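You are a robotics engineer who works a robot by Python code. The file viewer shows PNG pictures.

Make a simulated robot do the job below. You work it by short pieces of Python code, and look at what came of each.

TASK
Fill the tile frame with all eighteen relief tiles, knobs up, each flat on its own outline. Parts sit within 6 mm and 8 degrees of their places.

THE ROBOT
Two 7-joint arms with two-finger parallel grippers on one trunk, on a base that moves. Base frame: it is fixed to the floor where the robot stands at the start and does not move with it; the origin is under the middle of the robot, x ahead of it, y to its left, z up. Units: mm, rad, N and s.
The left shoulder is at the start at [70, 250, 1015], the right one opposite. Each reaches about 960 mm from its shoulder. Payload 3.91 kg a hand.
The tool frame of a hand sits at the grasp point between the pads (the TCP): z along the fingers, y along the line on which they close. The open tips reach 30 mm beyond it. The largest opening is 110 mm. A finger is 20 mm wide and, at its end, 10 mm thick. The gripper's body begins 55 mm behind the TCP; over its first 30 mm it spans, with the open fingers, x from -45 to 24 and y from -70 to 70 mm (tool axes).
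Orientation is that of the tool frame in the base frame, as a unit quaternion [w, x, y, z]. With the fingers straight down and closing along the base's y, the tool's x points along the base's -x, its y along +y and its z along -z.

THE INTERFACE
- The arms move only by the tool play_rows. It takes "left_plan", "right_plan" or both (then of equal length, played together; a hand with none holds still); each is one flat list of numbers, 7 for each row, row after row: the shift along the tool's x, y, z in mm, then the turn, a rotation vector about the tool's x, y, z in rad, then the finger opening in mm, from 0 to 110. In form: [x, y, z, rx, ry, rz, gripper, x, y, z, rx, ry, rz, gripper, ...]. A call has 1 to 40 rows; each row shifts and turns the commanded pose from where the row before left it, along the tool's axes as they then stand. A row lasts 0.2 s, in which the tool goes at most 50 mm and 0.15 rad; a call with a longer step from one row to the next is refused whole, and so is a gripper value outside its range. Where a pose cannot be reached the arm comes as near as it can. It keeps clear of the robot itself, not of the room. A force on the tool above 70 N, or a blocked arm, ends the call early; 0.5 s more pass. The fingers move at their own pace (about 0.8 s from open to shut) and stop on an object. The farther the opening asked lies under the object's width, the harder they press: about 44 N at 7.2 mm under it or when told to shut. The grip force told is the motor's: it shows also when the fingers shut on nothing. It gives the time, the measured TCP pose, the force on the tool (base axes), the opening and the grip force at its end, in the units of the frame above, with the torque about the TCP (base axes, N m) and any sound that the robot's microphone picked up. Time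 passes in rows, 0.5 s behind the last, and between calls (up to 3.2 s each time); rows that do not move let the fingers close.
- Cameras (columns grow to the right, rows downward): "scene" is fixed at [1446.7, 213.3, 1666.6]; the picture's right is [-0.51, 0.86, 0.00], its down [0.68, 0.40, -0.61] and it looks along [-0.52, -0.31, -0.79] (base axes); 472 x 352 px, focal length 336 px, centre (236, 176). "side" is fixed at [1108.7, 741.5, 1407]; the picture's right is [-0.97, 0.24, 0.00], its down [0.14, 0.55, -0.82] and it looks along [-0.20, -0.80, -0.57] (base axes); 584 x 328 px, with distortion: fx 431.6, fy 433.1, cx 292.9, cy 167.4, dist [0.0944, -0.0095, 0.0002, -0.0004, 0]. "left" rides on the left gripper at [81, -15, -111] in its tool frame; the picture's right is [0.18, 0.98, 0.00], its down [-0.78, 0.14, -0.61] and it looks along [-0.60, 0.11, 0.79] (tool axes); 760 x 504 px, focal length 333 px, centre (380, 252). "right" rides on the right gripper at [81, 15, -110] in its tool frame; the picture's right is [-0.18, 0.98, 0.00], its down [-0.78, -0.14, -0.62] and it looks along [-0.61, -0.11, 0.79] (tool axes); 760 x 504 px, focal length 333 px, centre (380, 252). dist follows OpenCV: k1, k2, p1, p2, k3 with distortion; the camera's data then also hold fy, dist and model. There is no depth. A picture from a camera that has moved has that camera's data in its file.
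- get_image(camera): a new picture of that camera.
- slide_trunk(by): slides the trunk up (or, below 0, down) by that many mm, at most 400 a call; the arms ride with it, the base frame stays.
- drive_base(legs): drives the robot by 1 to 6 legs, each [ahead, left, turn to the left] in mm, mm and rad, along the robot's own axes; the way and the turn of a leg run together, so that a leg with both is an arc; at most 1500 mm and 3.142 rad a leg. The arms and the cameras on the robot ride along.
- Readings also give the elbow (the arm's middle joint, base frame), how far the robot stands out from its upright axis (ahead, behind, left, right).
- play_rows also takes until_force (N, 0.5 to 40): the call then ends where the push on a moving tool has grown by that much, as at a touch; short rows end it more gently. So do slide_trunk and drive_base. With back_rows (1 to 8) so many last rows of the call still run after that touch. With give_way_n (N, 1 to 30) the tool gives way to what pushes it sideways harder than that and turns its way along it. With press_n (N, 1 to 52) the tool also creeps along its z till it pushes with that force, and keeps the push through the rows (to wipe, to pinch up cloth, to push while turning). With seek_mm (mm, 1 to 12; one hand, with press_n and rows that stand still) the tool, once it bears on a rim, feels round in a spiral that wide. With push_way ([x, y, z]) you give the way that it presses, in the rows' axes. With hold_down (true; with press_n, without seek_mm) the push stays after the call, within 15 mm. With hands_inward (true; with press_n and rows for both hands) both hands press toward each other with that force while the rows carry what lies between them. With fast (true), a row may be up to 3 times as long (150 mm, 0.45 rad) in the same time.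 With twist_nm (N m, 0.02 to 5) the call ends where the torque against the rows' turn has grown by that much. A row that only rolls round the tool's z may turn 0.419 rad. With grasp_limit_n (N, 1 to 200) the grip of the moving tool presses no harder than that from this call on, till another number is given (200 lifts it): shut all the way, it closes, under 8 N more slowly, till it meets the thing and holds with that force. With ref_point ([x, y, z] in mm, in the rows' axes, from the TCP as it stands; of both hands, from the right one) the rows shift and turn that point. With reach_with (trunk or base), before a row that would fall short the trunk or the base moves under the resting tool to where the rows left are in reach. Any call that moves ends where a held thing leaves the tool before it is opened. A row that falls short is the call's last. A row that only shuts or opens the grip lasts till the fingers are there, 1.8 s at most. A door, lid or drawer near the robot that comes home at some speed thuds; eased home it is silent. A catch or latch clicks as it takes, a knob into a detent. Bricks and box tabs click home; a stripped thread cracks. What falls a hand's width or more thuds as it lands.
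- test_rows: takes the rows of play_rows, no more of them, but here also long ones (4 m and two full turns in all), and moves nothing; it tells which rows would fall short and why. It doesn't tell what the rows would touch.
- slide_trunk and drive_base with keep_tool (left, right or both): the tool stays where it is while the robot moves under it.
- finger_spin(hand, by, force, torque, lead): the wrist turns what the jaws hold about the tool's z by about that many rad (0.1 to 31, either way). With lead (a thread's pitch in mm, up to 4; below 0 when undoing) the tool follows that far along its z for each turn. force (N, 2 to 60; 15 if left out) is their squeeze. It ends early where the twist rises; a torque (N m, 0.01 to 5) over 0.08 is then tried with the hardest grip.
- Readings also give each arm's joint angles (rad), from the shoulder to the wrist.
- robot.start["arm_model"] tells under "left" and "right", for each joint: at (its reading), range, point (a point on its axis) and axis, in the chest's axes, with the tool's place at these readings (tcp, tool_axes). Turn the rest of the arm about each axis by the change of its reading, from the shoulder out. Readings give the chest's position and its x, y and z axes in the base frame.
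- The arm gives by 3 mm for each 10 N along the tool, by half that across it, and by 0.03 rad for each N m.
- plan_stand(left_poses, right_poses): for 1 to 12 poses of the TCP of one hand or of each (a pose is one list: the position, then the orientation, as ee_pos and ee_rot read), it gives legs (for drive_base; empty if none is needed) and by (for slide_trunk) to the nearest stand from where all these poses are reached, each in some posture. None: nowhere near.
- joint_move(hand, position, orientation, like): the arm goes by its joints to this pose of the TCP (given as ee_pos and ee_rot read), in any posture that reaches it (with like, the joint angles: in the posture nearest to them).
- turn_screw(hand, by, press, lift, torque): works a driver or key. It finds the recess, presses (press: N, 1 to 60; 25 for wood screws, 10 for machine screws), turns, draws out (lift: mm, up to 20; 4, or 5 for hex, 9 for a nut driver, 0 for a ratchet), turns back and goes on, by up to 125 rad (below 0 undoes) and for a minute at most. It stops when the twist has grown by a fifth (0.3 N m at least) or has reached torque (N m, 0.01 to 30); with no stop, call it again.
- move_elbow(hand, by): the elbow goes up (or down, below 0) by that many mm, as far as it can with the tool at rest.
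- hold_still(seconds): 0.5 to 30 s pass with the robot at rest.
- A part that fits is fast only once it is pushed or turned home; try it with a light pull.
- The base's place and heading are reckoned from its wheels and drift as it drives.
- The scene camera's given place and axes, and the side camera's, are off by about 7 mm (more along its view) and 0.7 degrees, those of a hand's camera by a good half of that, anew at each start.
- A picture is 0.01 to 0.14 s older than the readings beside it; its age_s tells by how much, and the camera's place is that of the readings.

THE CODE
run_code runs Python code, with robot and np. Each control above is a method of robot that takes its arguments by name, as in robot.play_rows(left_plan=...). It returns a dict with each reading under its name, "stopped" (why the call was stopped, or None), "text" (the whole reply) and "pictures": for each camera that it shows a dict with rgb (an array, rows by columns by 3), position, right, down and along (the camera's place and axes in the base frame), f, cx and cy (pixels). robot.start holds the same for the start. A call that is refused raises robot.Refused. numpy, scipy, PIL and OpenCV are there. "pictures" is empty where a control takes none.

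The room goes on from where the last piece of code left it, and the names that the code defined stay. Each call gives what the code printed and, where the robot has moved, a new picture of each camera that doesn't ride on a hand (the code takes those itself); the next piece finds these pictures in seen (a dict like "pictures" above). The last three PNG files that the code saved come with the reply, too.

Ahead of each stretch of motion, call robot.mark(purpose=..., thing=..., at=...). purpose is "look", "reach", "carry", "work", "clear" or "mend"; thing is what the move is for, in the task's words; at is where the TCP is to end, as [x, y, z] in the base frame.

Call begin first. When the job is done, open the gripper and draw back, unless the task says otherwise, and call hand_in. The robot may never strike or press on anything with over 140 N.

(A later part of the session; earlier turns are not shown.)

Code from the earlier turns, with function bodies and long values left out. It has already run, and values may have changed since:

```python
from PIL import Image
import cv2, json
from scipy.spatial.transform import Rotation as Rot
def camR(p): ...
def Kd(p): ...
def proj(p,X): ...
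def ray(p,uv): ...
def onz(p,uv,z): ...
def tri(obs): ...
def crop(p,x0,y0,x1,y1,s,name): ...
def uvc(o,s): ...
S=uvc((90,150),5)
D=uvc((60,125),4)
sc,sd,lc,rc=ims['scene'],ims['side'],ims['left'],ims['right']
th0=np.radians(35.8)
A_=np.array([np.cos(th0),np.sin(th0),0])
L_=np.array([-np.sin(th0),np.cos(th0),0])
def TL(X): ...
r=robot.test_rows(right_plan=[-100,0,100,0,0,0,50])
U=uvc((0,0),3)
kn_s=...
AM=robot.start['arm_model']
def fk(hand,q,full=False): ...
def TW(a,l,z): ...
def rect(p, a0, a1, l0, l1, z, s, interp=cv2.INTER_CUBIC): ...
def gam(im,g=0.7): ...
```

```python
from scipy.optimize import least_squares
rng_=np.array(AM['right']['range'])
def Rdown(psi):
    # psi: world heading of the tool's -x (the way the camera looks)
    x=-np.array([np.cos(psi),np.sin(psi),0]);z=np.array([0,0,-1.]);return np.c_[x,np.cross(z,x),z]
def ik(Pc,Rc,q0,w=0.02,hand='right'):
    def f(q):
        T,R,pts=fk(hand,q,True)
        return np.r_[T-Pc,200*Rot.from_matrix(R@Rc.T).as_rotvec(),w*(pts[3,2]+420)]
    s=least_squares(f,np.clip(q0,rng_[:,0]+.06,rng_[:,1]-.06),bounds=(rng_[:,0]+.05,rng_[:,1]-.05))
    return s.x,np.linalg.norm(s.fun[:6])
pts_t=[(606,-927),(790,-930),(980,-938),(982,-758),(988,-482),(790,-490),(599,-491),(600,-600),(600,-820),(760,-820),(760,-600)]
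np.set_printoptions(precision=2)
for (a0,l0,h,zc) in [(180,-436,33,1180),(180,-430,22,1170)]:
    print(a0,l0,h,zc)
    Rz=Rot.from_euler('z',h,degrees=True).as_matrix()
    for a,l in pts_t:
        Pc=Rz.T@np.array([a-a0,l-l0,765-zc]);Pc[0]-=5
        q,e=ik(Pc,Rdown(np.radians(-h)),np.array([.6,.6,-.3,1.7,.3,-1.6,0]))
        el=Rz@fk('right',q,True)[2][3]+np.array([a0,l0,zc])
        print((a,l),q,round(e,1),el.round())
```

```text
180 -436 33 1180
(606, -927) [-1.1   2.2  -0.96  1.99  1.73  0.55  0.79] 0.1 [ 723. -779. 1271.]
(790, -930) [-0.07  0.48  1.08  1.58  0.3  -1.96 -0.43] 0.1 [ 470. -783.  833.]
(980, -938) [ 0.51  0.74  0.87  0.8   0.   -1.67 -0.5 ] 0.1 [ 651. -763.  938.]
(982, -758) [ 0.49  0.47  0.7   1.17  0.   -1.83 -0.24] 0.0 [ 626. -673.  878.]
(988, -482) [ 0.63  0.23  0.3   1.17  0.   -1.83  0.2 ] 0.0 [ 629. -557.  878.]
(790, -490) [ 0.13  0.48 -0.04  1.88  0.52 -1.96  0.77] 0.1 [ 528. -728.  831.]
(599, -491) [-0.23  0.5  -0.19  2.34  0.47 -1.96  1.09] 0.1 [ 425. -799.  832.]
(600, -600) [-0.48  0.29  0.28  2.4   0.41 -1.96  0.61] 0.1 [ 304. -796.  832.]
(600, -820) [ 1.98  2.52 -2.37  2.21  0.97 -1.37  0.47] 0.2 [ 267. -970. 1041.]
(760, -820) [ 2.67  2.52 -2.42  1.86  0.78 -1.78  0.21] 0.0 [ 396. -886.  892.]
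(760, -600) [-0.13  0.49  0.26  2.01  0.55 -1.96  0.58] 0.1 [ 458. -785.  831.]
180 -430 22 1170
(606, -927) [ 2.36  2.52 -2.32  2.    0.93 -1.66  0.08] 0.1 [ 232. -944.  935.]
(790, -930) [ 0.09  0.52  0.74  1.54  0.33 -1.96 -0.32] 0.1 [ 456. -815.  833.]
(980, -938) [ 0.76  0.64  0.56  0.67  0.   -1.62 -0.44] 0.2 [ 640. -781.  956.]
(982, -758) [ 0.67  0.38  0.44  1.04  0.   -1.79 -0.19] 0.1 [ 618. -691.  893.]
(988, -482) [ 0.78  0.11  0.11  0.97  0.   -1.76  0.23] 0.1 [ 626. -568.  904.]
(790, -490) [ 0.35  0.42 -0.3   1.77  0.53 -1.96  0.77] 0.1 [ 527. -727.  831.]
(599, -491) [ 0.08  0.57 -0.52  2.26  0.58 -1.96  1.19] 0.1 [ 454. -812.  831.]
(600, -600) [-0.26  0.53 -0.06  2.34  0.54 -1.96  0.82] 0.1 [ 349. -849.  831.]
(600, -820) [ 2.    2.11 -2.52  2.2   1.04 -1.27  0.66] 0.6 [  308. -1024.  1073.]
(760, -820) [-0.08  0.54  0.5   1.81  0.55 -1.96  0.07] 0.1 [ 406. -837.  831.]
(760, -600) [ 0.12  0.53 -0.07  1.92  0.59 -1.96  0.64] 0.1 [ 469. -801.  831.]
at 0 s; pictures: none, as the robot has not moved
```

```python
def show(r,keys=('stopped','t','right_ee_pos','right_ee_rot','right_wrist_force','right_opening','right_gripper_force','right_joint angles','right_elbow','chest position','robot x, y, heading')):
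    for k in keys: print(' ',k,r.get(k))
    print('  elbowTL',TL(r['right_elbow']),'tcpTL',TL(r['right_ee_pos']))
goal=TW(180,-430,0); hd=th0+np.radians(26)
x0,y0,h0=robot.start['robot x, y, heading']
dth=hd-h0; d=goal[:2]-[x0,y0]
c,s=np.cos(h0+dth/2),np.sin(h0+dth/2)
v=np.array([c*d[0]+s*d[1],-s*d[0]+c*d[1]])/(np.sin(dth/2)/(dth/2))
print(v,dth)
tcp_end=goal+Rot.from_euler('z',hd).apply([450.6,-218.4,1220])
robot.mark(purpose='reach',thing='relief tiles',at=[float(x) for x in tcp_end])
r=robot.slide_trunk(by=160); show(r)
r=robot.drive_base(legs=[[float(v[0]),float(v[1]),float(dth)]]); show(r); print(r['text'])
print(TL([*r['robot x, y, heading'][:2],0]))
p=robot.get_image(camera='right')['pictures']['right']; Image.fromarray(p['rgb']).save('r.png')
shots=[dict(p=p,r=r)]
```

```text
[ 225.8  -436.18] 1.0746134777324956
  stopped None
  t 2.5
  right_ee_pos [451.1, -218.7, 1214.7]
  right_ee_rot [-0.001, 0.0, 1.0, 0.0]
  right_wrist_force [0.4, -0.8, -0.2]
  right_opening 109.8
  right_gripper_force 0.1
  right_joint angles [1.772, 0.836, -1.143, 2.028, 1.976, -2.011, 1.314]
  right_elbow [346.7, -534.0, 1239.5]
  chest position [4.9, -1.2, 1176.3]
  robot x, y, heading [-0.9, 1.8, 0.004]
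  elbowTL [[ -31.17 -635.91 1239.5 ]] tcpTL [[ 237.94 -441.25 1214.7 ]]
  stopped None
  t 5.7
  right_ee_pos [805.9, 39.7, 1215.0]
  right_ee_rot [-0.001, -0.505, 0.863, 0.0]
  right_wrist_force [0.7, 0.3, -0.4]
  right_opening 109.8
  right_gripper_force 0.1
  right_joint angles [1.773, 0.834, -1.143, 2.028, 1.979, -2.011, 1.316]
  right_elbow [1030.6, -211.9, 1240.2]
  chest position [398.6, -243.1, 1176.6]
  robot x, y, heading [394.5, -242.2, 1.061]
  elbowTL [[ 711.93 -774.72 1240.2 ]] tcpTL [[ 676.86 -439.22 1215.  ]]
t: 5.7
left_ee_pos: [518.4, 335.0, 1122.6]
left_ee_rot: [-0.001, -0.505, 0.863, 0.0]
left_wrist_force: [-0.6, -0.7, -0.1]
left_wrist_torque: [-0.05, -0.02, -0.01]
left_opening: 110.2
left_gripper_force: 0.1
left_joint angles: [1.482, 0.634, -1.082, 1.778, 1.587, -2.011, 1.131]
left_elbow: [182.6, 336.1, 1156.4]
right_ee_pos: [805.9, 39.7, 1215.0]
right_ee_rot: [-0.001, -0.505, 0.863, 0.0]
right_wrist_force: [0.7, 0.3, -0.4]
right_wrist_torque: [-0.03, -0.03, 0.01]
right_opening: 109.8
right_gripper_force: 0.1
right_joint angles: [1.773, 0.834, -1.143, 2.028, 1.979, -2.011, 1.316]
right_elbow: [1030.6, -211.9, 1240.2]
trunk travel left (down, up): [-612.0, 328.0]
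robot x, y, heading: [394.5, -242.2, 1.061]
stands out: [621.0, 290.0, 556.0, 613.0]
chest position: [398.6, -243.1, 1176.6]
chest axes: [[0.4898, 0.8718, -0.0037], [-0.8719, 0.4898, -0.0006], [0.0013, 0.0035, 1.0]]
cut short: leg 1
[[ 178.29 -427.21    0.  ]]
at 6 s; pictures: scene, side, r.png
```

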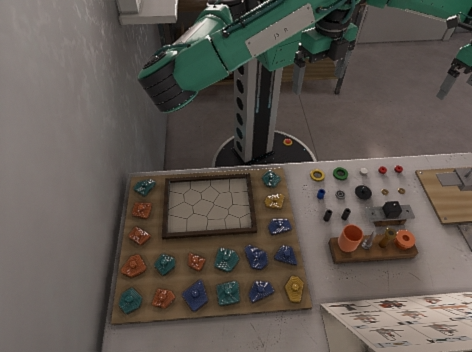

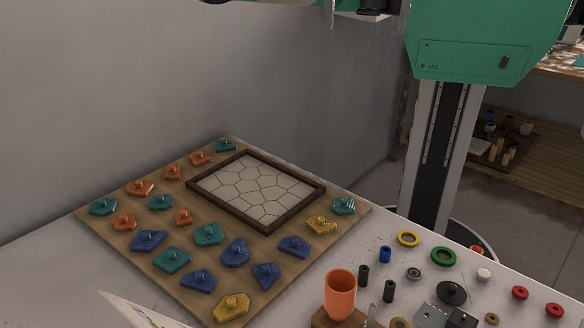

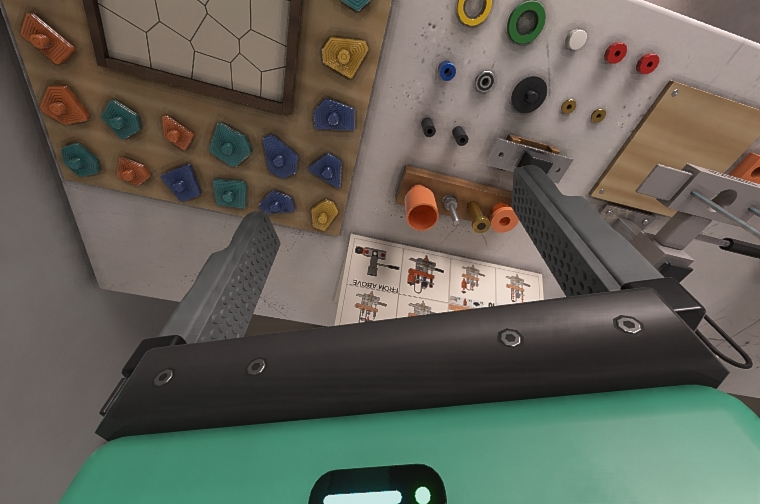

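```python
import pickle
def q2R(q): return Rot.from_quat([q[1],q[2],q[3],q[0]]).as_matrix()
def pose(r): return np.array(r['right_ee_pos'],float),q2R(r['right_ee_rot'])
def heading(R): return np.arctan2(-R[1,0],-R[0,0])
def mkrows(P0,R0,poses):
    rows=[];P,R=P0,R0
    for Pn,Rn,g in poses:
        rows+= list(R.T@(Pn-P))+list(Rot.from_matrix(R.T@Rn).as_rotvec())+[float(g)]
        P,R=Pn,Rn
    return [float(x) for x in rows]
def ease(n):
    w=np.minimum(1,np.minimum(np.arange(n)+.7,n-np.arange(n)-.3)/2.0); return np.cumsum(w)/w.sum()
def line(P0,R0,P1,R1,g0,g1,step=42,rstep=.13):
    rv=Rot.from_matrix(R0.T@R1).as_rotvec()
    for n in range(1,41):
        s=ease(n);m=np.diff(np.r_[0,s]).max()
        if m*np.linalg.norm(P1-P0)<=step and m*np.linalg.norm(rv)<=rstep:break
    return [(P0+(P1-P0)*t,R0@Rot.from_rotvec(rv*t).as_matrix(),g0+(g1-g0)*t) for t in s]
cur=r
def snap(tag=''):
    rr=robot.get_image(camera='right');p=rr['pictures']['right']
    shots.append(dict(p=p,r=cur,tag=tag));Image.fromarray(p['rgb']).save('r.png');return p
print({k:v for k,v in r.items() if k not in('pictures','text')}.keys())
P0,R0=pose(cur);P1=TW(640,-660,1010);R1=Rdown(th0+np.radians(10))
rows=mkrows(P0,R0,line(P0,R0,P1,R1,110,110))
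print(len(rows)//7,robot.test_rows(right_plan=rows)['text'])
robot.mark(purpose='reach',thing='first relief tile',at=[float(x) for x in TW(884,-665,765)])
cur=robot.play_rows(right_plan=rows);show(cur);print(P1)
p=snap('over1')
Image.fromarray(gam(rect(p,520,1060,-1010,-420,718,2))).save('a.png')
```

```text
dict_keys(['stopped', 't', 'left_ee_pos', 'left_ee_rot', 'left_wrist_force', 'left_wrist_torque', 'left_opening', 'left_gripper_force', 'left_joint angles', 'left_elbow', 'right_ee_pos', 'right_ee_rot', 'right_wrist_force', 'right_wrist_torque', 'right_opening', 'right_gripper_force', 'right_joint angles', 'right_elbow', 'trunk travel left (down, up)', 'robot x, y, heading', 'stands out', 'chest position', 'chest axes', 'cut short'])
9 every row is in reach
  stopped stopped in row 9 (right hand): the arm was blocked (forearm on something outside); the commanded pose is now the measured one
  t 7.8
  right_ee_pos [889.7, -130.7, 1038.6]
  right_ee_rot [-0.003, -0.408, 0.913, -0.003]
  right_wrist_force [-0.1, -0.5, 0.3]
  right_opening 109.8
  right_gripper_force 0.0
  right_joint angles [1.646, 1.55, -1.454, 2.445, 1.724, -1.696, 1.124]
  right_elbow [1013.1, -478.0, 1181.7]
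  chest position [398.8, -244.0, 1177.2]
  robot x, y, heading [394.3, -242.2, 1.061]
  elbowTL [[ 542.08 -980.31 1181.7 ]] tcpTL [[ 645.15 -626.44 1038.6 ]]
[ 905.15 -160.93 1010.  ]
at 8 s; pictures: scene, side, r.png, a.png
```

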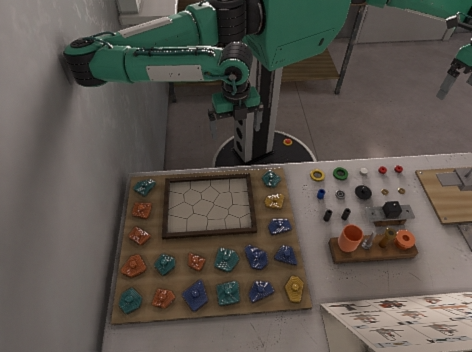

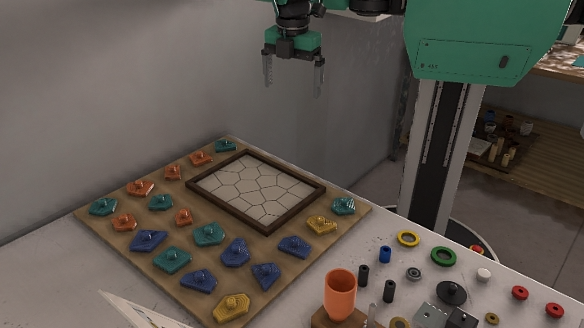

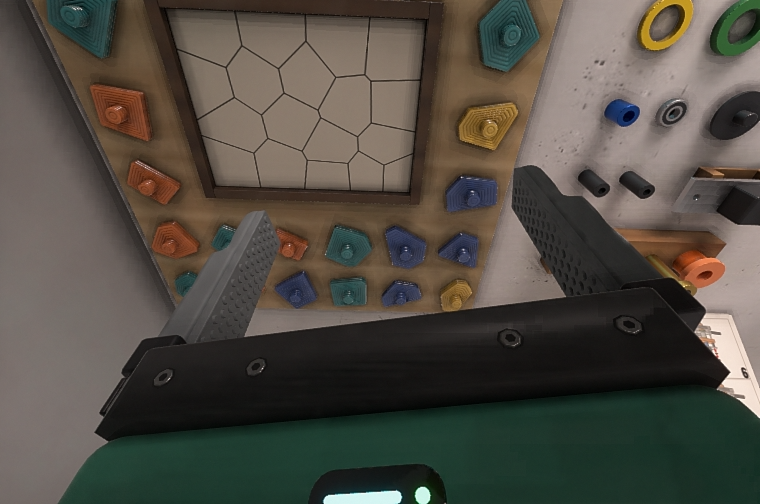

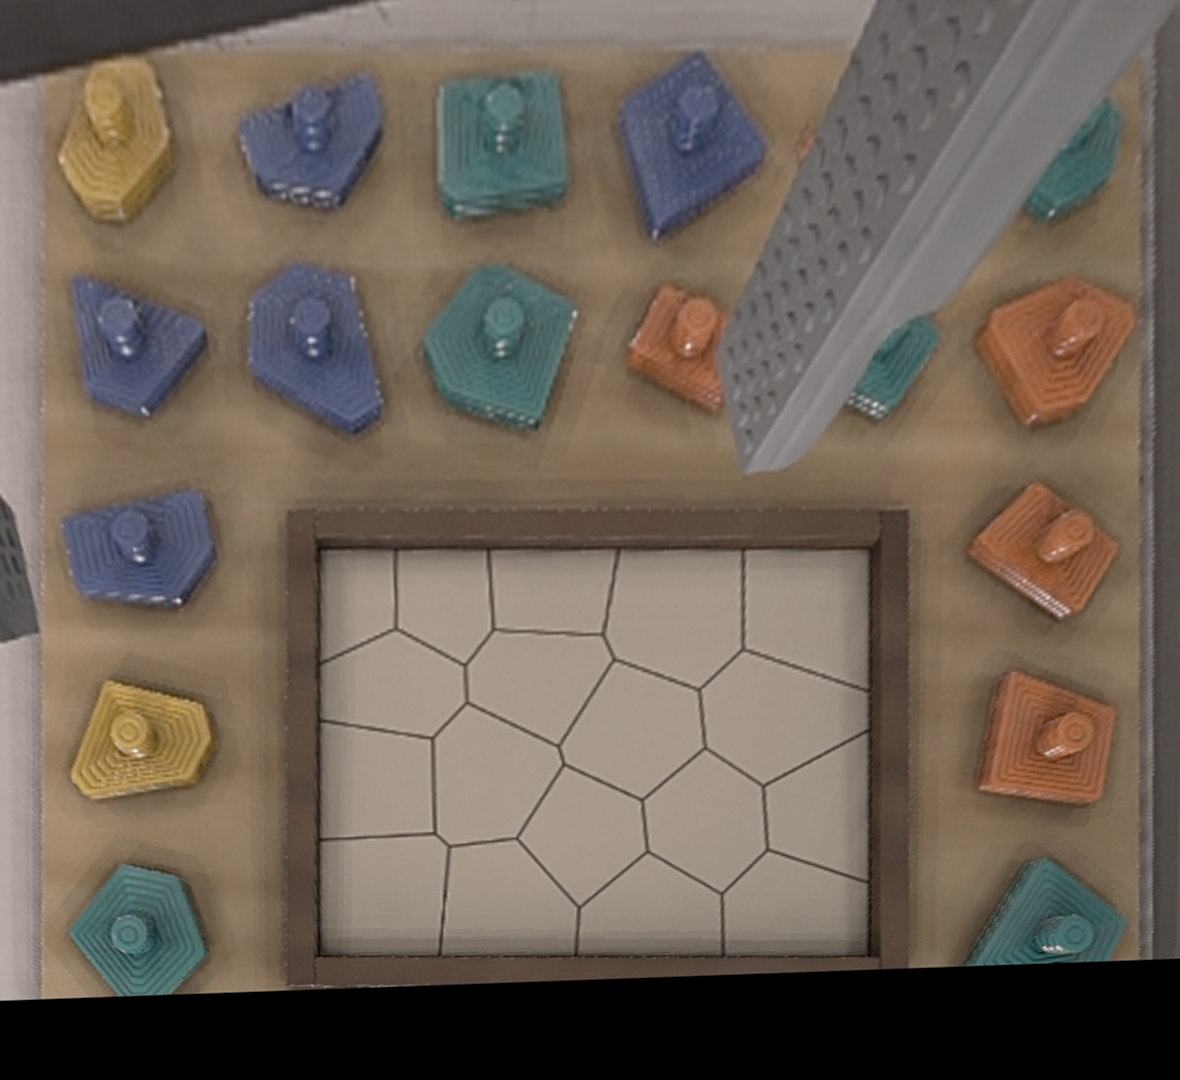

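```python
print(cur['text'])
def chest(r): return np.array(r['chest position'],float),np.array(r['chest axes'],float).T
def jac(q):
    m=AM['right'];R=np.eye(3);t=np.zeros(3);pts=[];axs=[]
    for i in range(7):
        p=np.array(m['point'][i]);ax=np.array(m['axis'][i]);ax=ax/np.linalg.norm(ax)
        pts.append(R@p+t);axs.append(R@ax)
        Ri=Rot.from_rotvec(ax*(q[i]-m['at'][i])).as_matrix()
        t=R@(p-Ri@p)+t;R=R@Ri
    T=R@np.array(m['tcp'])+t;Rt=R@np.array(m['tool_axes']).T
    J=np.array([np.r_[np.cross(a,T-p)/1000,a] for a,p in zip(axs,pts)]).T
    return T,Rt,J,np.array(pts)
def simik(r,poses,W=np.ones(7),sub=4,q=None):
    C,RC=chest(r);q=np.array(r['right_joint angles'],float) if q is None else q.copy()
    T,Rt,J,pts=jac(np.array(r['right_joint angles'],float));P0,R0=pose(r)
    off=RC.T@(P0-C)-T
    out=[]
    for P,R,g in poses:
        Pc=RC.T@(P-C)-off;Rc=RC.T@R
        for k in range(sub+2):
            T,Rt,J,pts=jac(q)
            e=np.r_[(Pc-T)/1000,Rot.from_matrix(Rc@Rt.T).as_rotvec()]/max(1,sub-k)
            Wi=1/W.copy()
            for it in range(3):
                dq=Wi*(J.T@np.linalg.solve((J*Wi)@J.T+1e-6*np.eye(6),e))
                bad=((q+dq<rng_[:,0]-.005)&(dq<0))|((q+dq>rng_[:,1]+.005)&(dq>0))
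                if not bad.any():break
                Wi[bad]=1e-6
            q=q+dq
        T,Rt,J,pts=jac(q)
        out.append((q.copy(),TL(C+RC@pts[3])[0],np.linalg.norm(Pc-T)))
    return out
r0=shots[0]['r'];Pa,Ra=pose(r0);Pb,Rb=pose(cur)
for q,el,e in simik(r0,line(Pa,Ra,Pb,Rb,0,0)): print(q,el,round(e,1))
print(cur['right_joint angles'],TL(cur['right_elbow']))
C,RC=chest(cur);print(TL(C+jac(np.array(cur['right_joint angles']))[3]@RC.T))
```

```text
t: 7.8
left_ee_pos: [518.9, 334.5, 1123.0]
left_ee_rot: [-0.001, -0.506, 0.863, 0.0]
left_wrist_force: [-1.1, 0.5, 1.3]
left_wrist_torque: [0.0, -0.01, -0.03]
left_opening: 110.2
left_gripper_force: 0.1
left_joint angles: [1.48, 0.632, -1.084, 1.777, 1.585, -2.011, 1.131]
left_elbow: [182.6, 336.1, 1156.4]
right_ee_pos: [889.7, -130.7, 1038.6]
right_ee_rot: [-0.003, -0.408, 0.913, -0.003]
right_wrist_force: [-0.1, -0.5, 0.3]
right_wrist_torque: [0.04, 0.02, 0.0]
right_opening: 109.8
right_gripper_force: 0.0
right_joint angles: [1.646, 1.55, -1.454, 2.445, 1.724, -1.696, 1.124]
right_elbow: [1013.1, -478.0, 1181.7]
right joints allow a turn about the tool's z of: [1.745, -4.014]
the right forearm leant on something, up to 25 N
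trunk travel left (down, up): [-613.0, 327.0]
robot x, y, heading: [394.3, -242.2, 1.061]
stands out: [621.0, 290.0, 555.0, 723.0]
chest position: [398.8, -244.0, 1177.2]
chest axes: [[0.4889, 0.8723, -0.0031], [-0.8723, 0.4889, 0.0003], [0.0018, 0.0025, 1.0]]
stops so far: 1
stopped in row 9 (right hand): the arm was blocked (forearm on something outside); the commanded pose is now the measured one
[ 1.76  0.87 -1.14  2.06  1.98 -2.    1.32] [ 710.95 -783.41 1236.07] 0.0
[ 1.72  0.95 -1.14  2.14  1.96 -1.97  1.32] [ 698.88 -813.34 1221.95] 0.0
[ 1.67  1.06 -1.15  2.22  1.94 -1.94  1.32] [ 679.72 -848.73 1206.73] 0.0
[ 1.62  1.17 -1.15  2.29  1.91 -1.9   1.29] [ 654.75 -883.83 1193.88] 0.0
[ 1.56  1.28 -1.17  2.35  1.86 -1.85  1.25] [ 623.8  -917.67 1184.47] 0.0
[ 1.51  1.41 -1.2   2.4   1.81 -1.79  1.2 ] [ 587.42 -948.8  1179.57] 0.0
[ 1.46  1.51 -1.23  2.43  1.75 -1.73  1.14] [ 553.41 -971.85 1179.42] 0.0
[ 1.44  1.55 -1.24  2.44  1.73 -1.7   1.12] [ 538.97 -980.17 1180.41] 0.0
[1.646, 1.55, -1.454, 2.445, 1.724, -1.696, 1.124] [[ 542.08 -980.31 1181.7 ]]
[[ 314.   -561.32 1177.54]
 [ 345.87 -629.87 1177.62]
 [ 398.77 -737.58 1177.71]
 [ 539.7  -980.28 1182.  ]
 [ 585.74 -870.8  1199.4 ]
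 [ 643.04 -627.78 1230.06]
 [ 642.84 -627.87 1175.06]]
at 8 s; pictures: none, as the robot has not moved
```

```python
Vpx=dict(TL=(319,548),TR=(871,548),BR=(871,956),BL=(319,956),t1=(396,548),t2=(490,548),t3=(620,548),t4=(744,548),
l1=(319,663),l2=(319,720),l3=(319,840),b1=(441,956),b2=(577,956),b3=(724,956),r1=(871,692),r2=(871,730),r3=(871,883),
A=(396,629),B=(466,664),C=(494,630),D=(604,635),E=(614,660),F=(699,689),G=(744,650),H=(467,703),I=(433,738),J=(559,745),K=(564,765),L=(706,748),M=(764,786),N=(643,799),O=(647,852),P=(768,851),Q=(722,893),R=(580,907),S=(517,838),T=(450,846),U=(435,833))
V={k:np.array([1060-(v[1]+.5)/2,-420-(v[0]+.5)/2]) for k,v in Vpx.items()}
cells={1:'TL t1 A l1',2:'t1 t2 C B A',3:'t2 t3 D C',4:'t3 t4 G F E D',5:'t4 TR r1 G',6:'l1 A B H I l2',7:'C D E J H B',8:'E F L N K J',9:'G r1 r2 M L F',10:'l2 I U l3',11:'H J K S T U I',12:'K N O R S',13:'L M P Q O N',14:'M r2 r3 P',15:'l3 U T b1 BL',16:'T S R b2 b1',17:'R O Q b3 b2',18:'P r3 BR b3 Q'}
cells={k:v.split()[::-1] for k,v in cells.items()}
def area_c(P):
    x,y=P.T;x1,y1=np.roll(x,-1),np.roll(y,-1);c=x*y1-x1*y;A=c.sum()/2
    return A,np.array([((x+x1)*c).sum(),((y+y1)*c).sum()])/(6*A)
for k in cells: print(k,area_c(np.array([V[n] for n in cells[k]])))
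p1=shots[1]['p'];p0=shots[0]['p']
crop(p1,420,0,560,230,6,'a.png');crop(p1,40,0,220,310,4,'b.png')
Image.fromarray(gam(rect(p0,640,1060,-1010,-420,718,2))).save('c.png')
```

```text
1 (np.float64(1886.5), array([ 761.  , -597.89]))
2 (np.float64(2375.75), array([ 760.64, -643.  ]))
3 (np.float64(2538.75), array([ 765.19, -696.61]))
4 (np.float64(4129.75), array([ 754.04, -759.16]))
5 (np.float64(3905.25), array([ 754.7 , -825.81]))
6 (np.float64(2980.625), array([ 716.53, -616.67]))
7 (np.float64(2940.75), array([ 720.6 , -688.85]))
8 (np.float64(3321.0), array([ 694.53, -738.04]))
9 (np.float64(3819.25), array([ 701.79, -809.48]))
10 (np.float64(3089.25), array([ 668.34, -607.38]))
11 (np.float64(3342.0), array([ 671.13, -664.69]))
12 (np.float64(2785.875), array([ 643.18, -713.03]))
13 (np.float64(3090.25), array([ 649.18, -774.16]))
14 (np.float64(2867.25), array([ 654.14, -833.  ]))
15 (np.float64(3778.625), array([ 611.93, -611.64]))
16 (np.float64(3330.0), array([ 607.45, -673.15]))
17 (np.float64(2881.125), array([ 602.3 , -746.54]))
18 (np.float64(3242.0), array([ 603.98, -818.33]))
at 8 s; pictures: a.png, b.png, c.png
```

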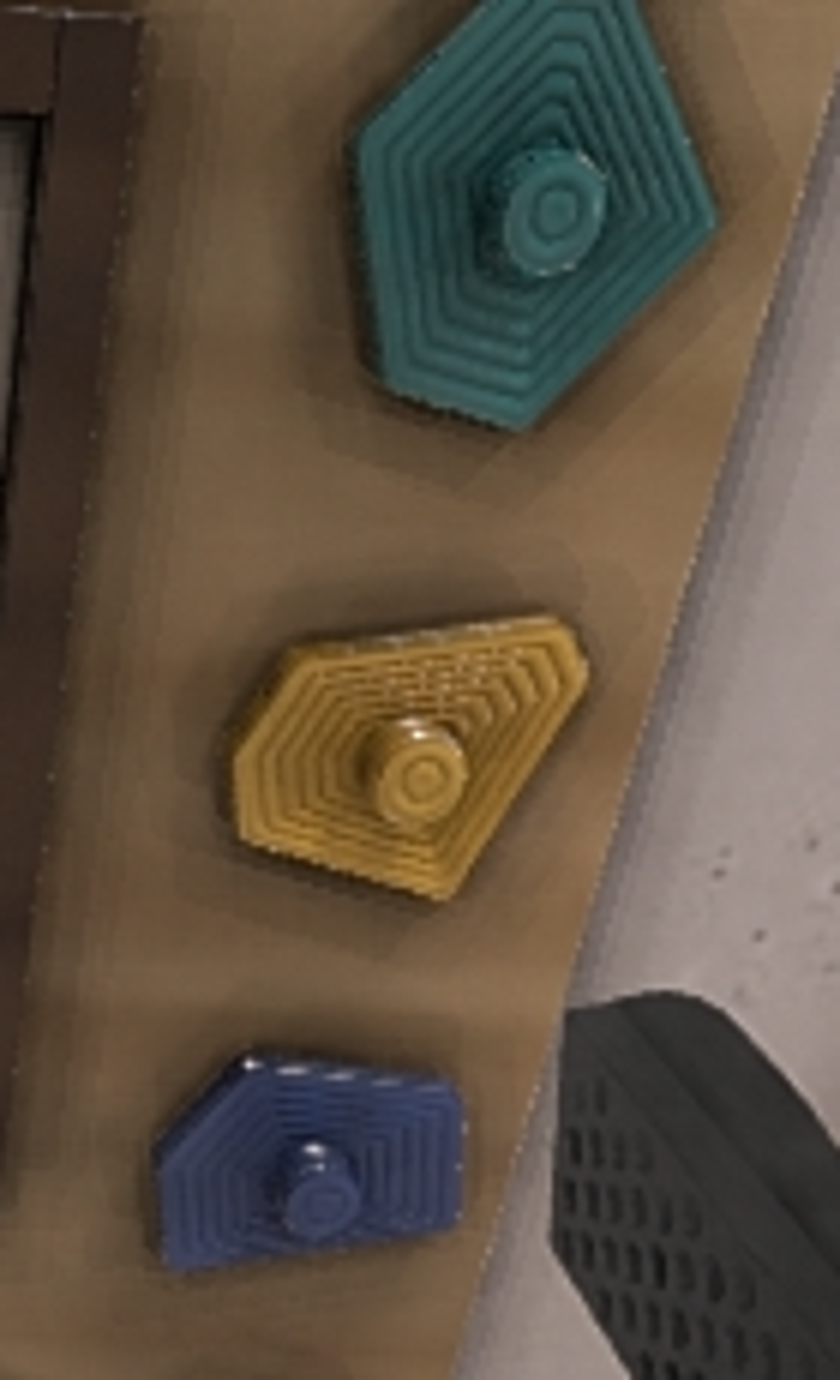

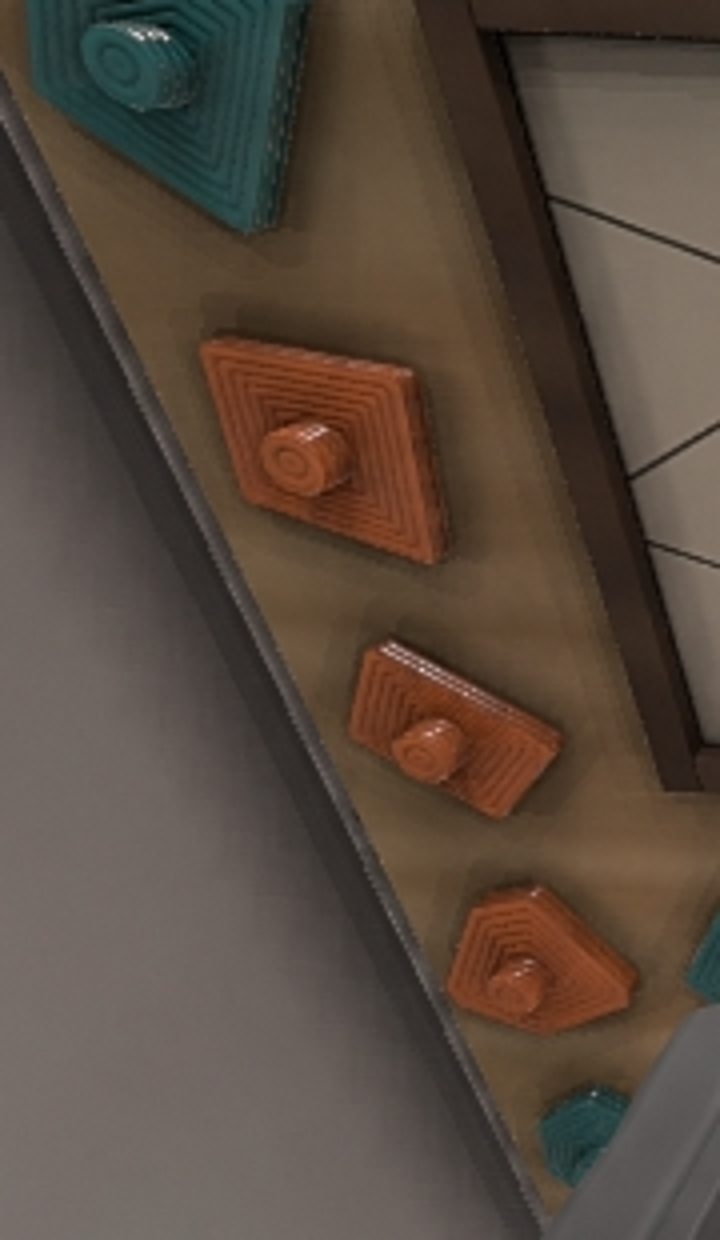

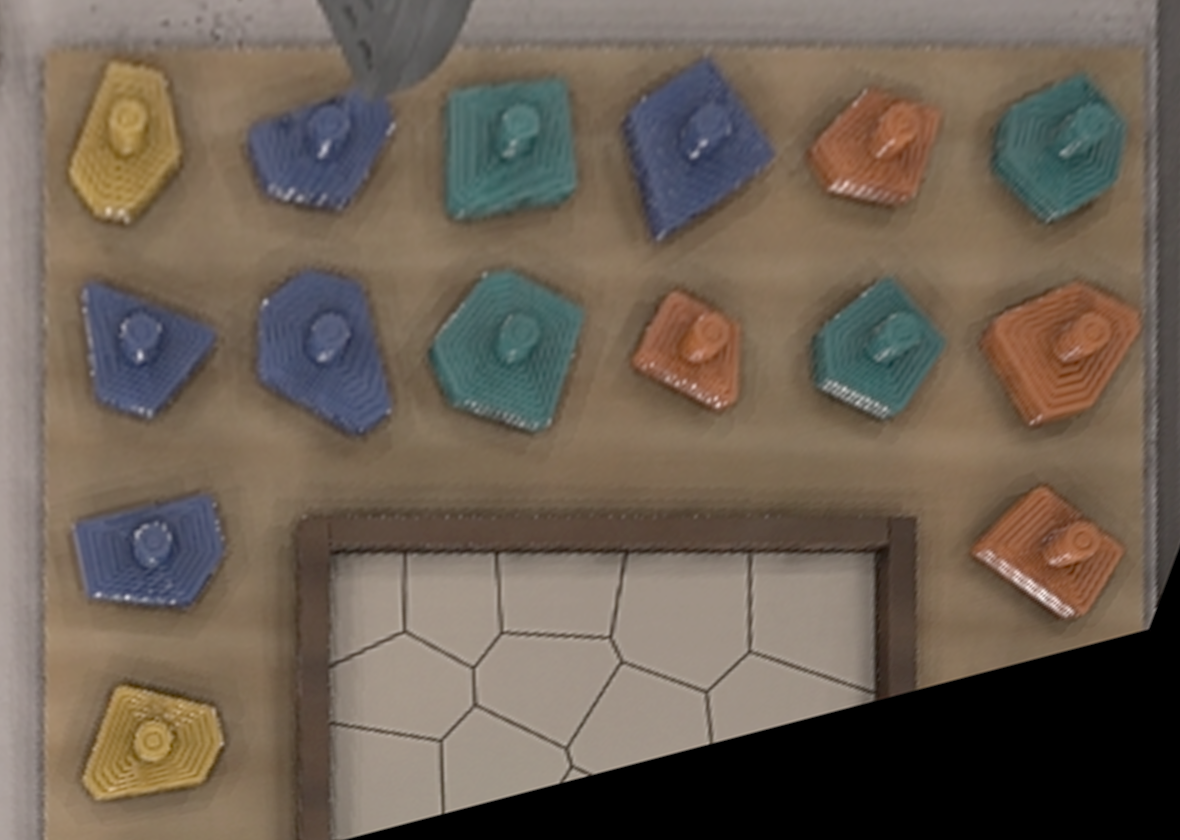

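```python
import scipy.ndimage as ndi
from scipy.optimize import linear_sum_assignment
T0=dict(o=(988,-482,'Y'),n=(986,-577,'B'),m=(986,-672,'T'),l=(986,-764,'B'),k=(986,-856,'O'),j=(986,-948,'T'),i=(887,-486,'B'),h=(887,-578,'B'),g=(887,-670,'T'),f=(887,-762,'O'),e=(887,-855,'T'),d=(885,-948,'O'),p=(786,-490,'B'),c=(785,-942,'O'),q=(690,-490,'Y'),b=(690,-943,'O'),r=(592,-490,'T'),a=(592,-940,'T'))
def colscore(im,col):
    f=im.astype(float)+4;s=f.sum(-1);r,g,b=f[...,0]/s,f[...,1]/s,f[...,2]/s
    if col=='B': return (b-r+0.01)*6
    if col=='T': return (g-r-0.01)*6
    if col=='O': return (r-g-0.16)*8
    if col=='Y': return ((r+g)/2-b-0.225)*10
def tilemask(p,key,z,s=2,R=52):
    a,l,col=T0[key];im=rect(p,a-R,a+R,l-R,l+R,z,s,cv2.INTER_LINEAR)
    m=colscore(im,col)>0;m=ndi.binary_opening(m,iterations=2)
    lab,n=ndi.label(ndi.binary_closing(m,iterations=2));k=np.argmax(np.bincount(lab.ravel())[1:])+1
    pts=np.argwhere(lab==k)[:,::-1].astype(np.int32);h=cv2.convexHull(pts)[:,0]
    return im,h,np.c_[a+R-(h[:,1]+.5)/s,l+R-(h[:,0]+.5)/s]
def inset(P,g):
    P=np.array(P);n=len(P);g=np.broadcast_to(g,(n,));E=np.roll(P,-1,0)-P;E/=np.linalg.norm(E,axis=1,keepdims=True);N=np.c_[-E[:,1],E[:,0]]
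    c=(N*P).sum(1)+g
    return np.array([np.linalg.solve(N[[i-1,i]],c[[i-1,i]]) for i in range(n)])
def rot2(t): return np.array([[np.cos(t),-np.sin(t)],[np.sin(t),np.cos(t)]])
angs=np.radians(np.arange(0,360,2));Dv=np.c_[np.cos(angs),np.sin(angs)]
B=np.c_[np.ones(180),Dv]
src={k:p1 for k in 'opqbcdghimln'};src.update({k:p0 for k in 'jkefol'});src['a']=sc;src['r']=sc
tiles_img=[];cost={};keys=sorted(T0)
for k in keys:
    p=src[k];z=722 if p is not sc else 716
    im,h,H=tilemask(p,k,z);im=gam(im).copy();cv2.polylines(im,[h],True,(255,255,255),1);cv2.putText(im,k,(5,20),0,.8,(255,255,255),2);tiles_img.append(im)
    sup=(H@Dv.T).max(0)
    cam=TL(p['position'])[0];sh=(np.array(T0[k][:2])-cam[:2])/(cam[2]-z)*8
    sup=sup-np.abs(Dv@sh)/2
    res=[]
    for c in cells:
        P=np.array([V[n] for n in cells[c]]);P=P-area_c(P)[1];sp=(inset(P,1.5)@Dv.T).max(0)
        best=[]
        for j in range(180):
            d=sup-np.roll(sp,j);co=np.linalg.lstsq(B,d,rcond=None)[0]
            best.append((np.sqrt(np.mean((d-B@co)**2)+.5*co[0]**2),j*2,co))
        b=min(best,key=lambda x:x[0]);cost[k,c]=b;res.append((round(b[0],2),c,b[1],round(b[2][0],1)))
    print(k,[tuple(map(float,x)) for x in sorted(res)[:3]])
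Cm=np.array([[cost[k,c][0] for c in cells] for k in keys]);ri,ci=linear_sum_assignment(Cm**2)
assign={keys[i]:list(cells)[j] for i,j in zip(ri,ci)};print(assign)
Image.fromarray(np.vstack([np.hstack(tiles_img[i*6:i*6+6]) for i in range(3)])).save('a.png')
```

```text
a [(1.94, 16.0, 236.0, -2.3), (2.09, 7.0, 180.0, 0.2), (2.37, 11.0, 334.0, -1.2)]
b [(0.78, 10.0, 348.0, -0.0), (2.34, 8.0, 108.0, 0.4), (2.56, 11.0, 96.0, 0.2)]
c [(1.13, 3.0, 148.0, -0.2), (2.49, 7.0, 154.0, -1.4), (2.96, 17.0, 332.0, -2.0)]
d [(1.09, 11.0, 146.0, 1.0), (2.57, 16.0, 50.0, -0.1), (2.88, 8.0, 178.0, 1.2)]
e [(0.65, 12.0, 180.0, -0.5), (1.98, 13.0, 2.0, -1.4), (2.06, 2.0, 154.0, 1.7)]
f [(1.09, 1.0, 62.0, 0.4), (3.07, 2.0, 168.0, -1.5), (3.97, 12.0, 198.0, -3.7)]
g [(1.04, 4.0, 252.0, -0.8), (2.36, 15.0, 156.0, -0.2), (3.04, 10.0, 66.0, 3.0)]
h [(0.79, 9.0, 302.0, -0.7), (2.95, 16.0, 330.0, 1.4), (3.32, 17.0, 110.0, 3.4)]
i [(1.56, 14.0, 70.0, -1.7), (2.75, 11.0, 254.0, -1.6), (2.93, 16.0, 156.0, -2.7)]
j [(0.72, 13.0, 344.0, -0.2), (1.78, 12.0, 164.0, 0.7), (2.46, 8.0, 230.0, -1.9)]
k [(1.1, 2.0, 254.0, 0.1), (2.44, 12.0, 278.0, -2.1), (2.92, 13.0, 104.0, -3.0)]
l [(1.53, 5.0, 304.0, -1.9), (2.99, 10.0, 120.0, 2.9), (3.18, 15.0, 212.0, -0.2)]
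m [(0.94, 15.0, 186.0, -0.7), (2.16, 4.0, 192.0, -1.2), (2.32, 10.0, 96.0, 2.5)]
n [(1.27, 17.0, 200.0, -1.0), (1.93, 7.0, 14.0, -0.4), (2.56, 6.0, 206.0, -0.4)]
o [(3.03, 2.0, 160.0, -0.6), (3.19, 1.0, 200.0, 1.4), (3.44, 7.0, 66.0, -4.1)]
p [(1.07, 18.0, 192.0, -1.1), (1.78, 17.0, 194.0, 0.7), (2.24, 6.0, 196.0, 1.2)]
q [(1.82, 7.0, 188.0, -1.8), (2.54, 2.0, 76.0, 1.8), (2.69, 13.0, 278.0, -1.3)]
r [(1.79, 12.0, 358.0, 0.2), (1.87, 8.0, 70.0, -2.4), (2.04, 13.0, 356.0, -0.7)]
{'a': 16, 'b': 10, 'c': 3, 'd': 11, 'e': 12, 'f': 1, 'g': 4, 'h': 9, 'i': 14, 'j': 13, 'k': 2, 'l': 5, 'm': 15, 'n': 17, 'o': 6, 'p': 18, 'q': 7, 'r': 8}
at 8 s; pictures: a.png
```

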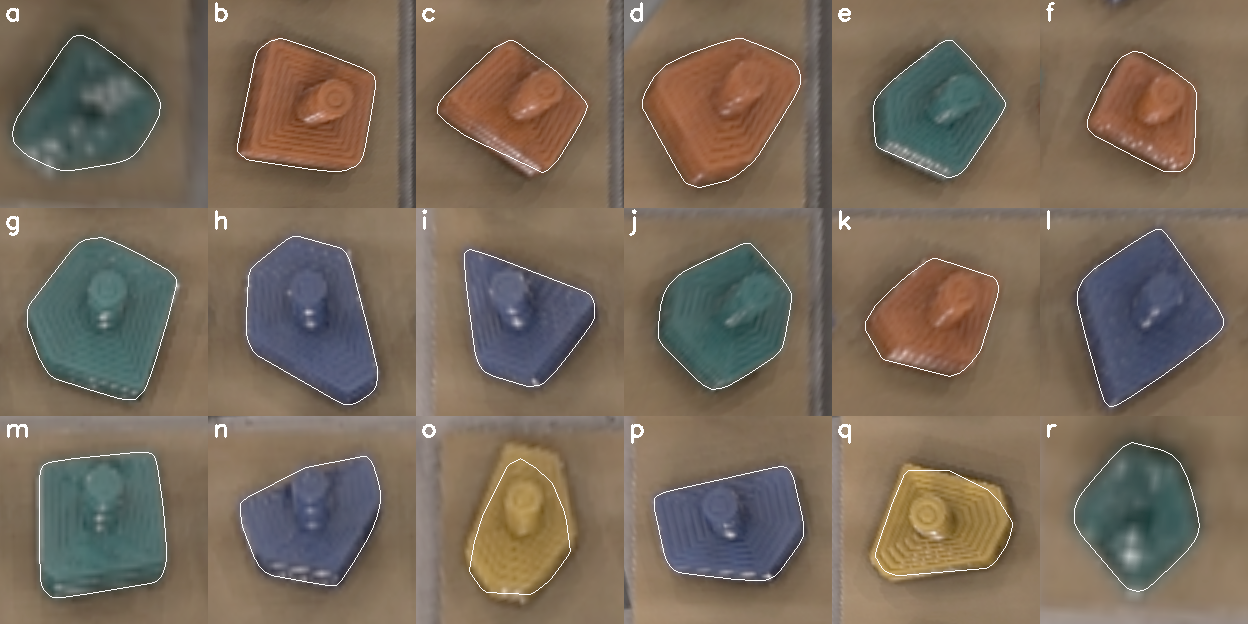

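```python
def simswivel(r,q,by):
    C,RC=chest(r);q=q.copy();T0_,R0_,J,pts=jac(q);z0=(RC@pts[3])[2]
    for it in range(600):
        T,Rt,J,pts=jac(q);n=np.linalg.svd(J)[2][-1]
        dz=(jac(q+1e-3*n)[3][3]-pts[3])[2]
        if dz*by<0:n=-n
        qn=q+.01*n
        T,Rt,J,pts=jac(qn);qn+=np.linalg.pinv(J)@np.r_[(T0_-T)/1000,Rot.from_matrix(R0_@Rt.T).as_rotvec()]
        if (qn<rng_[:,0]).any() or (qn>rng_[:,1]).any() or abs(dz)<2e-3:break
        q=qn
        if abs((RC@pts[3])[2]-z0)>=abs(by):break
    return q,TL(C+RC@jac(q)[3][3])[0]
def Rh(deg): return Rdown(th0+np.radians(deg))
def hline(X0,h0,X1,h1,n=8): return [(TW(*(np.array(X0)+(np.array(X1)-np.array(X0))*t)),Rh(h0+(h1-h0)*t),40) for t in np.arange(1,n+1)/n]
Xc=TL(cur['right_ee_pos'])[0];hc=np.degrees(heading(pose(cur)[1])-th0)
o=simik(cur,hline(Xc,hc,(830,-640,880),-10))
for q,el,e in o: print(q,el,round(e,1))
qA=o[-1][0]
for by in(-100,-150,-200,-250): print(by,*simswivel(cur,qA,by))
cc={c:area_c(np.array([V[n] for n in cells[c]]))[1] for c in cells}
dlt=dict(a=124,b=12,c=212,d=214,e=180,f=-62,g=108,h=58,i=-70,j=16,k=106,l=56,m=174,n=160,o=-80,p=168,q=172,r=-70)
def simjob(q,order,X=(830,-640,880),h=-10,verbose=True):
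    for k,hp in order:
        a,l,_=T0[k];c=cc[assign[k]];hq=hp+dlt[k]
        ps=hline(X,h,(a,l,820),hp)+hline((a,l,820),hp,(a,l,765),hp,1)+hline((a,l,765),hp,(a,l,810),hp,1)+hline((a,l,810),hp,(*c,810),hq)+hline((*c,810),hq,(*c,765),hq,1)+hline((*c,765),hq,(*c,810),hq,1)
        o=simik(cur,ps,q=q,sub=2);q=o[-1][0];E=np.array([x[1] for x in o]);Q=np.array([x[0] for x in o])
        print(k,hp,hq,'minl',E[:,1].min().round(),'minz',E[:,2].min().round(),'err',round(max(x[2] for x in o),1),'end',E[-1].round(),'q7',Q[:,6].min().round(1),Q[:,6].max().round(1),'q6',Q[:,5].min().round(2),'q4',Q[:,3].min().round(2),Q[:,3].max().round(2),'q2',Q[:,1].max().round(2))
        X=(*c,810);h=hq
order=[(k,-dlt[k]/2 if k not in 'abcdj' else -95) for k in 'ghlkfoiqrpemnjdcba']
simjob(simswivel(cur,qA,-200)[0],order)
```

```text
[ 1.61  1.54 -1.49  2.39  1.65 -1.65  1.12] [ 543.18 -978.34 1180.22] 0.0
[ 1.57  1.52 -1.53  2.33  1.6  -1.6   1.12] [ 549.41 -974.75 1178.36] 0.0
[ 1.54  1.5  -1.56  2.26  1.56 -1.56  1.13] [ 557.23 -970.02 1176.16] 0.0
[ 1.51  1.47 -1.58  2.19  1.52 -1.51  1.13] [ 566.31 -964.18 1173.49] 0.0
[ 1.48  1.44 -1.61  2.11  1.49 -1.47  1.14] [ 576.37 -957.27 1170.27] 0.0
[ 1.45  1.41 -1.63  2.03  1.48 -1.43  1.14] [ 587.19 -949.27 1166.42] 0.0
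[ 1.43  1.37 -1.64  1.95  1.46 -1.38  1.15] [ 598.56 -940.15 1161.87] 0.0
[ 1.4   1.33 -1.66  1.86  1.46 -1.34  1.16] [ 610.33 -929.87 1156.55] 0.0
-100 [ 0.56  1.21 -0.62  1.86  1.27 -1.63  1.1 ] [ 588.28 -924.52 1055.93]
-150 [ 0.4   1.08 -0.36  1.86  1.16 -1.77  1.04] [ 577.73 -907.8  1006.16]
-200 [ 0.33  0.93 -0.17  1.86  1.03 -1.92  0.96] [ 567.41 -879.43  956.14]
-250 [ 0.31  0.84 -0.08  1.86  0.93 -2.    0.9 ] [ 561.6  -856.05  927.17]
g -54.0 54.0 minl -994.0 minz 907.0 err 0.0 end [ 470. -994. 1065.] q7 -0.2 1.5 q6 -1.91 q4 1.53 1.97 q2 1.26
h -29.0 29.0 minl -1004.0 minz 907.0 err 0.0 end [  385. -1004.  1039.] q7 0.0 1.2 q6 -1.85 q4 1.53 2.05 q2 1.28
l -28.0 28.0 minl -1008.0 minz 975.0 err 0.0 end [  438. -1008.  1082.] q7 0.1 0.8 q6 -1.65 q4 1.04 1.97 q2 1.44
k -53.0 53.0 minl -1003.0 minz 1097.0 err 43.3 end [ 684. -763. 1345.] q7 0.2 0.9 q6 -1.33 q4 1.04 2.01 q2 2.47
f 31.0 -31.0 minl -857.0 minz 1253.0 err 0.0 end [ 697. -726. 1344.] q7 -0.1 1.9 q6 -0.7 q4 1.48 2.0 q2 2.56
o 40.0 -40.0 minl -743.0 minz 1249.0 err 50.4 end [ 693. -713. 1359.] q7 -0.1 2.5 q6 -0.83 q4 1.16 2.13 q2 2.65
i 35.0 -35.0 minl -821.0 minz 1283.0 err 36.0 end [ 640. -821. 1372.] q7 0.3 1.9 q6 -0.69 q4 1.53 2.13 q2 2.6
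q -86.0 86.0 minl -765.0 minz 1317.0 err 64.4 end [ 698. -636. 1367.] q7 -0.2 2.6 q6 -0.07 q4 2.04 2.22 q2 3.02
r 35.0 -35.0 minl -733.0 minz 1327.0 err 91.5 end [ 681. -733. 1372.] q7 -0.6 0.7 q6 0.02 q4 2.08 2.36 q2 3.15
p -84.0 84.0 minl -867.0 minz 1315.0 err 31.9 end [ 620. -849. 1370.] q7 0.8 2.7 q6 -0.43 q4 1.84 2.27 q2 2.74
e -90.0 90.0 minl -832.0 minz 1287.0 err 116.7 end [ 683. -730. 1369.] q7 1.0 3.2 q6 -0.24 q4 1.57 2.3 q2 2.68
m -87.0 87.0 minl -753.0 minz 1287.0 err 186.3 end [ 696. -735. 1340.] q7 0.8 2.8 q6 -0.67 q4 1.29 2.4 q2 2.58
n -80.0 80.0 minl -893.0 minz 1270.0 err 48.5 end [ 618. -866. 1352.] q7 0.4 1.9 q6 -0.74 q4 1.23 2.36 q2 2.58
j -95 -79 minl -889.0 minz 1227.0 err 184.0 end [ 622. -852. 1363.] q7 0.6 3.6 q6 -0.34 q4 1.32 2.23 q2 2.68
d -95 119 minl -787.0 minz 1263.0 err 120.1 end [ 684. -735. 1365.] q7 -0.1 3.3 q6 -0.3 q4 1.43 2.25 q2 2.6
c -95 117 minl -879.0 minz 1286.0 err 0.0 end [ 645. -857. 1315.] q7 -1.0 1.3 q6 -0.55 q4 1.54 2.2 q2 2.5
b -95 -83 minl -909.0 minz 1314.0 err 46.8 end [ 697. -624. 1369.] q7 -0.6 1.8 q6 -0.52 q4 1.79 2.24 q2 2.79
a -95 29 minl -925.0 minz 1306.0 err 33.8 end [ 700. -686. 1356.] q7 -0.4 1.8 q6 -0.11 q4 1.99 2.39 q2 2.78
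at 8 s; pictures: none, as the robot has not moved
```

```python
log=[]
def play(poses,minl=-945,**kw):
    global cur
    P0,R0=pose(cur);rows=mkrows(P0,R0,poses);o=simik(cur,poses);E=np.array([x[1] for x in o])
    if E[:,1].min()<minl: raise RuntimeError('elbow %s'%E.round())
    prev=cur;cur=robot.play_rows(right_plan=rows,**kw)
    log.append(dict(prev={k:v for k,v in prev.items() if k!='pictures'},poses=poses,res={k:v for k,v in cur.items() if k!='pictures'}))
    P,R=pose(cur)
    print(' t',cur['t'],'stop',cur['stopped'],'| tcp',TL(P)[0].round(1),'h %.1f'%np.degrees(heading(R)-th0),'err',(P-poses[-1][0]).round(1),'F',cur['right_wrist_force'],'open',cur['right_opening'],cur['right_gripper_force'],'| elbow',TL(cur['right_elbow'])[0].round(),'pred',E[-1].round())
    for ln in cur['text'].split('\n'):
        if not ln.startswith(('t:','left_','right_','trunk','robot x','stands','chest','stops so far','right joints allow')): print('  >>',ln)
    return cur
P0,R0=pose(cur);P1=TW(815,-575,900)
ps=line(P0,R0,P1,Rh(0),110,40,step=35)
for q,el,e in simik(cur,ps): print(q,el)
robot.mark(purpose='mend',thing='elbow off the wall, on the way to the first relief tile',at=[float(x) for x in P1])
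play(ps,minl=-982);print(cur['right_joint angles'])
p2=snap('over2')
Image.fromarray(gam(rect(p2,700,1060,-1010,-420,718,2))).save('a.png')
```

```text
[ 1.63  1.53 -1.47  2.42  1.7  -1.68  1.13] [ 545.03 -977.28 1181.7 ]
[ 1.6   1.5  -1.5   2.37  1.65 -1.65  1.13] [ 556.53 -970.44 1180.38]
[ 1.57  1.46 -1.53  2.31  1.6  -1.6   1.13] [ 570.39 -961.48 1178.06]
[ 1.53  1.42 -1.56  2.24  1.56 -1.56  1.14] [ 584.37 -951.56 1174.94]
[ 1.51  1.37 -1.58  2.17  1.52 -1.52  1.14] [ 598.3  -940.69 1171.07]
[ 1.48  1.33 -1.6   2.09  1.5  -1.49  1.14] [ 612.05 -928.87 1166.47]
[ 1.45  1.28 -1.61  2.01  1.48 -1.45  1.14] [ 625.49 -916.09 1161.17]
[ 1.43  1.24 -1.62  1.94  1.46 -1.42  1.14] [ 636.62 -904.43 1156.12]
[ 1.42  1.22 -1.63  1.91  1.46 -1.41  1.14] [ 641.11 -899.41 1153.89]
 t 10.7 stop None | tcp [ 815.6 -575.1  901.9] h 0.3 err [0.5 0.3 1.9] F [0.7, -0.1, 0.0] open 40.3 0.0 | elbow [ 641. -898. 1153.] pred [ 641. -899. 1154.]
[1.414, 1.225, -1.607, 1.923, 1.45, -1.408, 1.14]
at 11 s; pictures: scene, side, r.png, a.png
```

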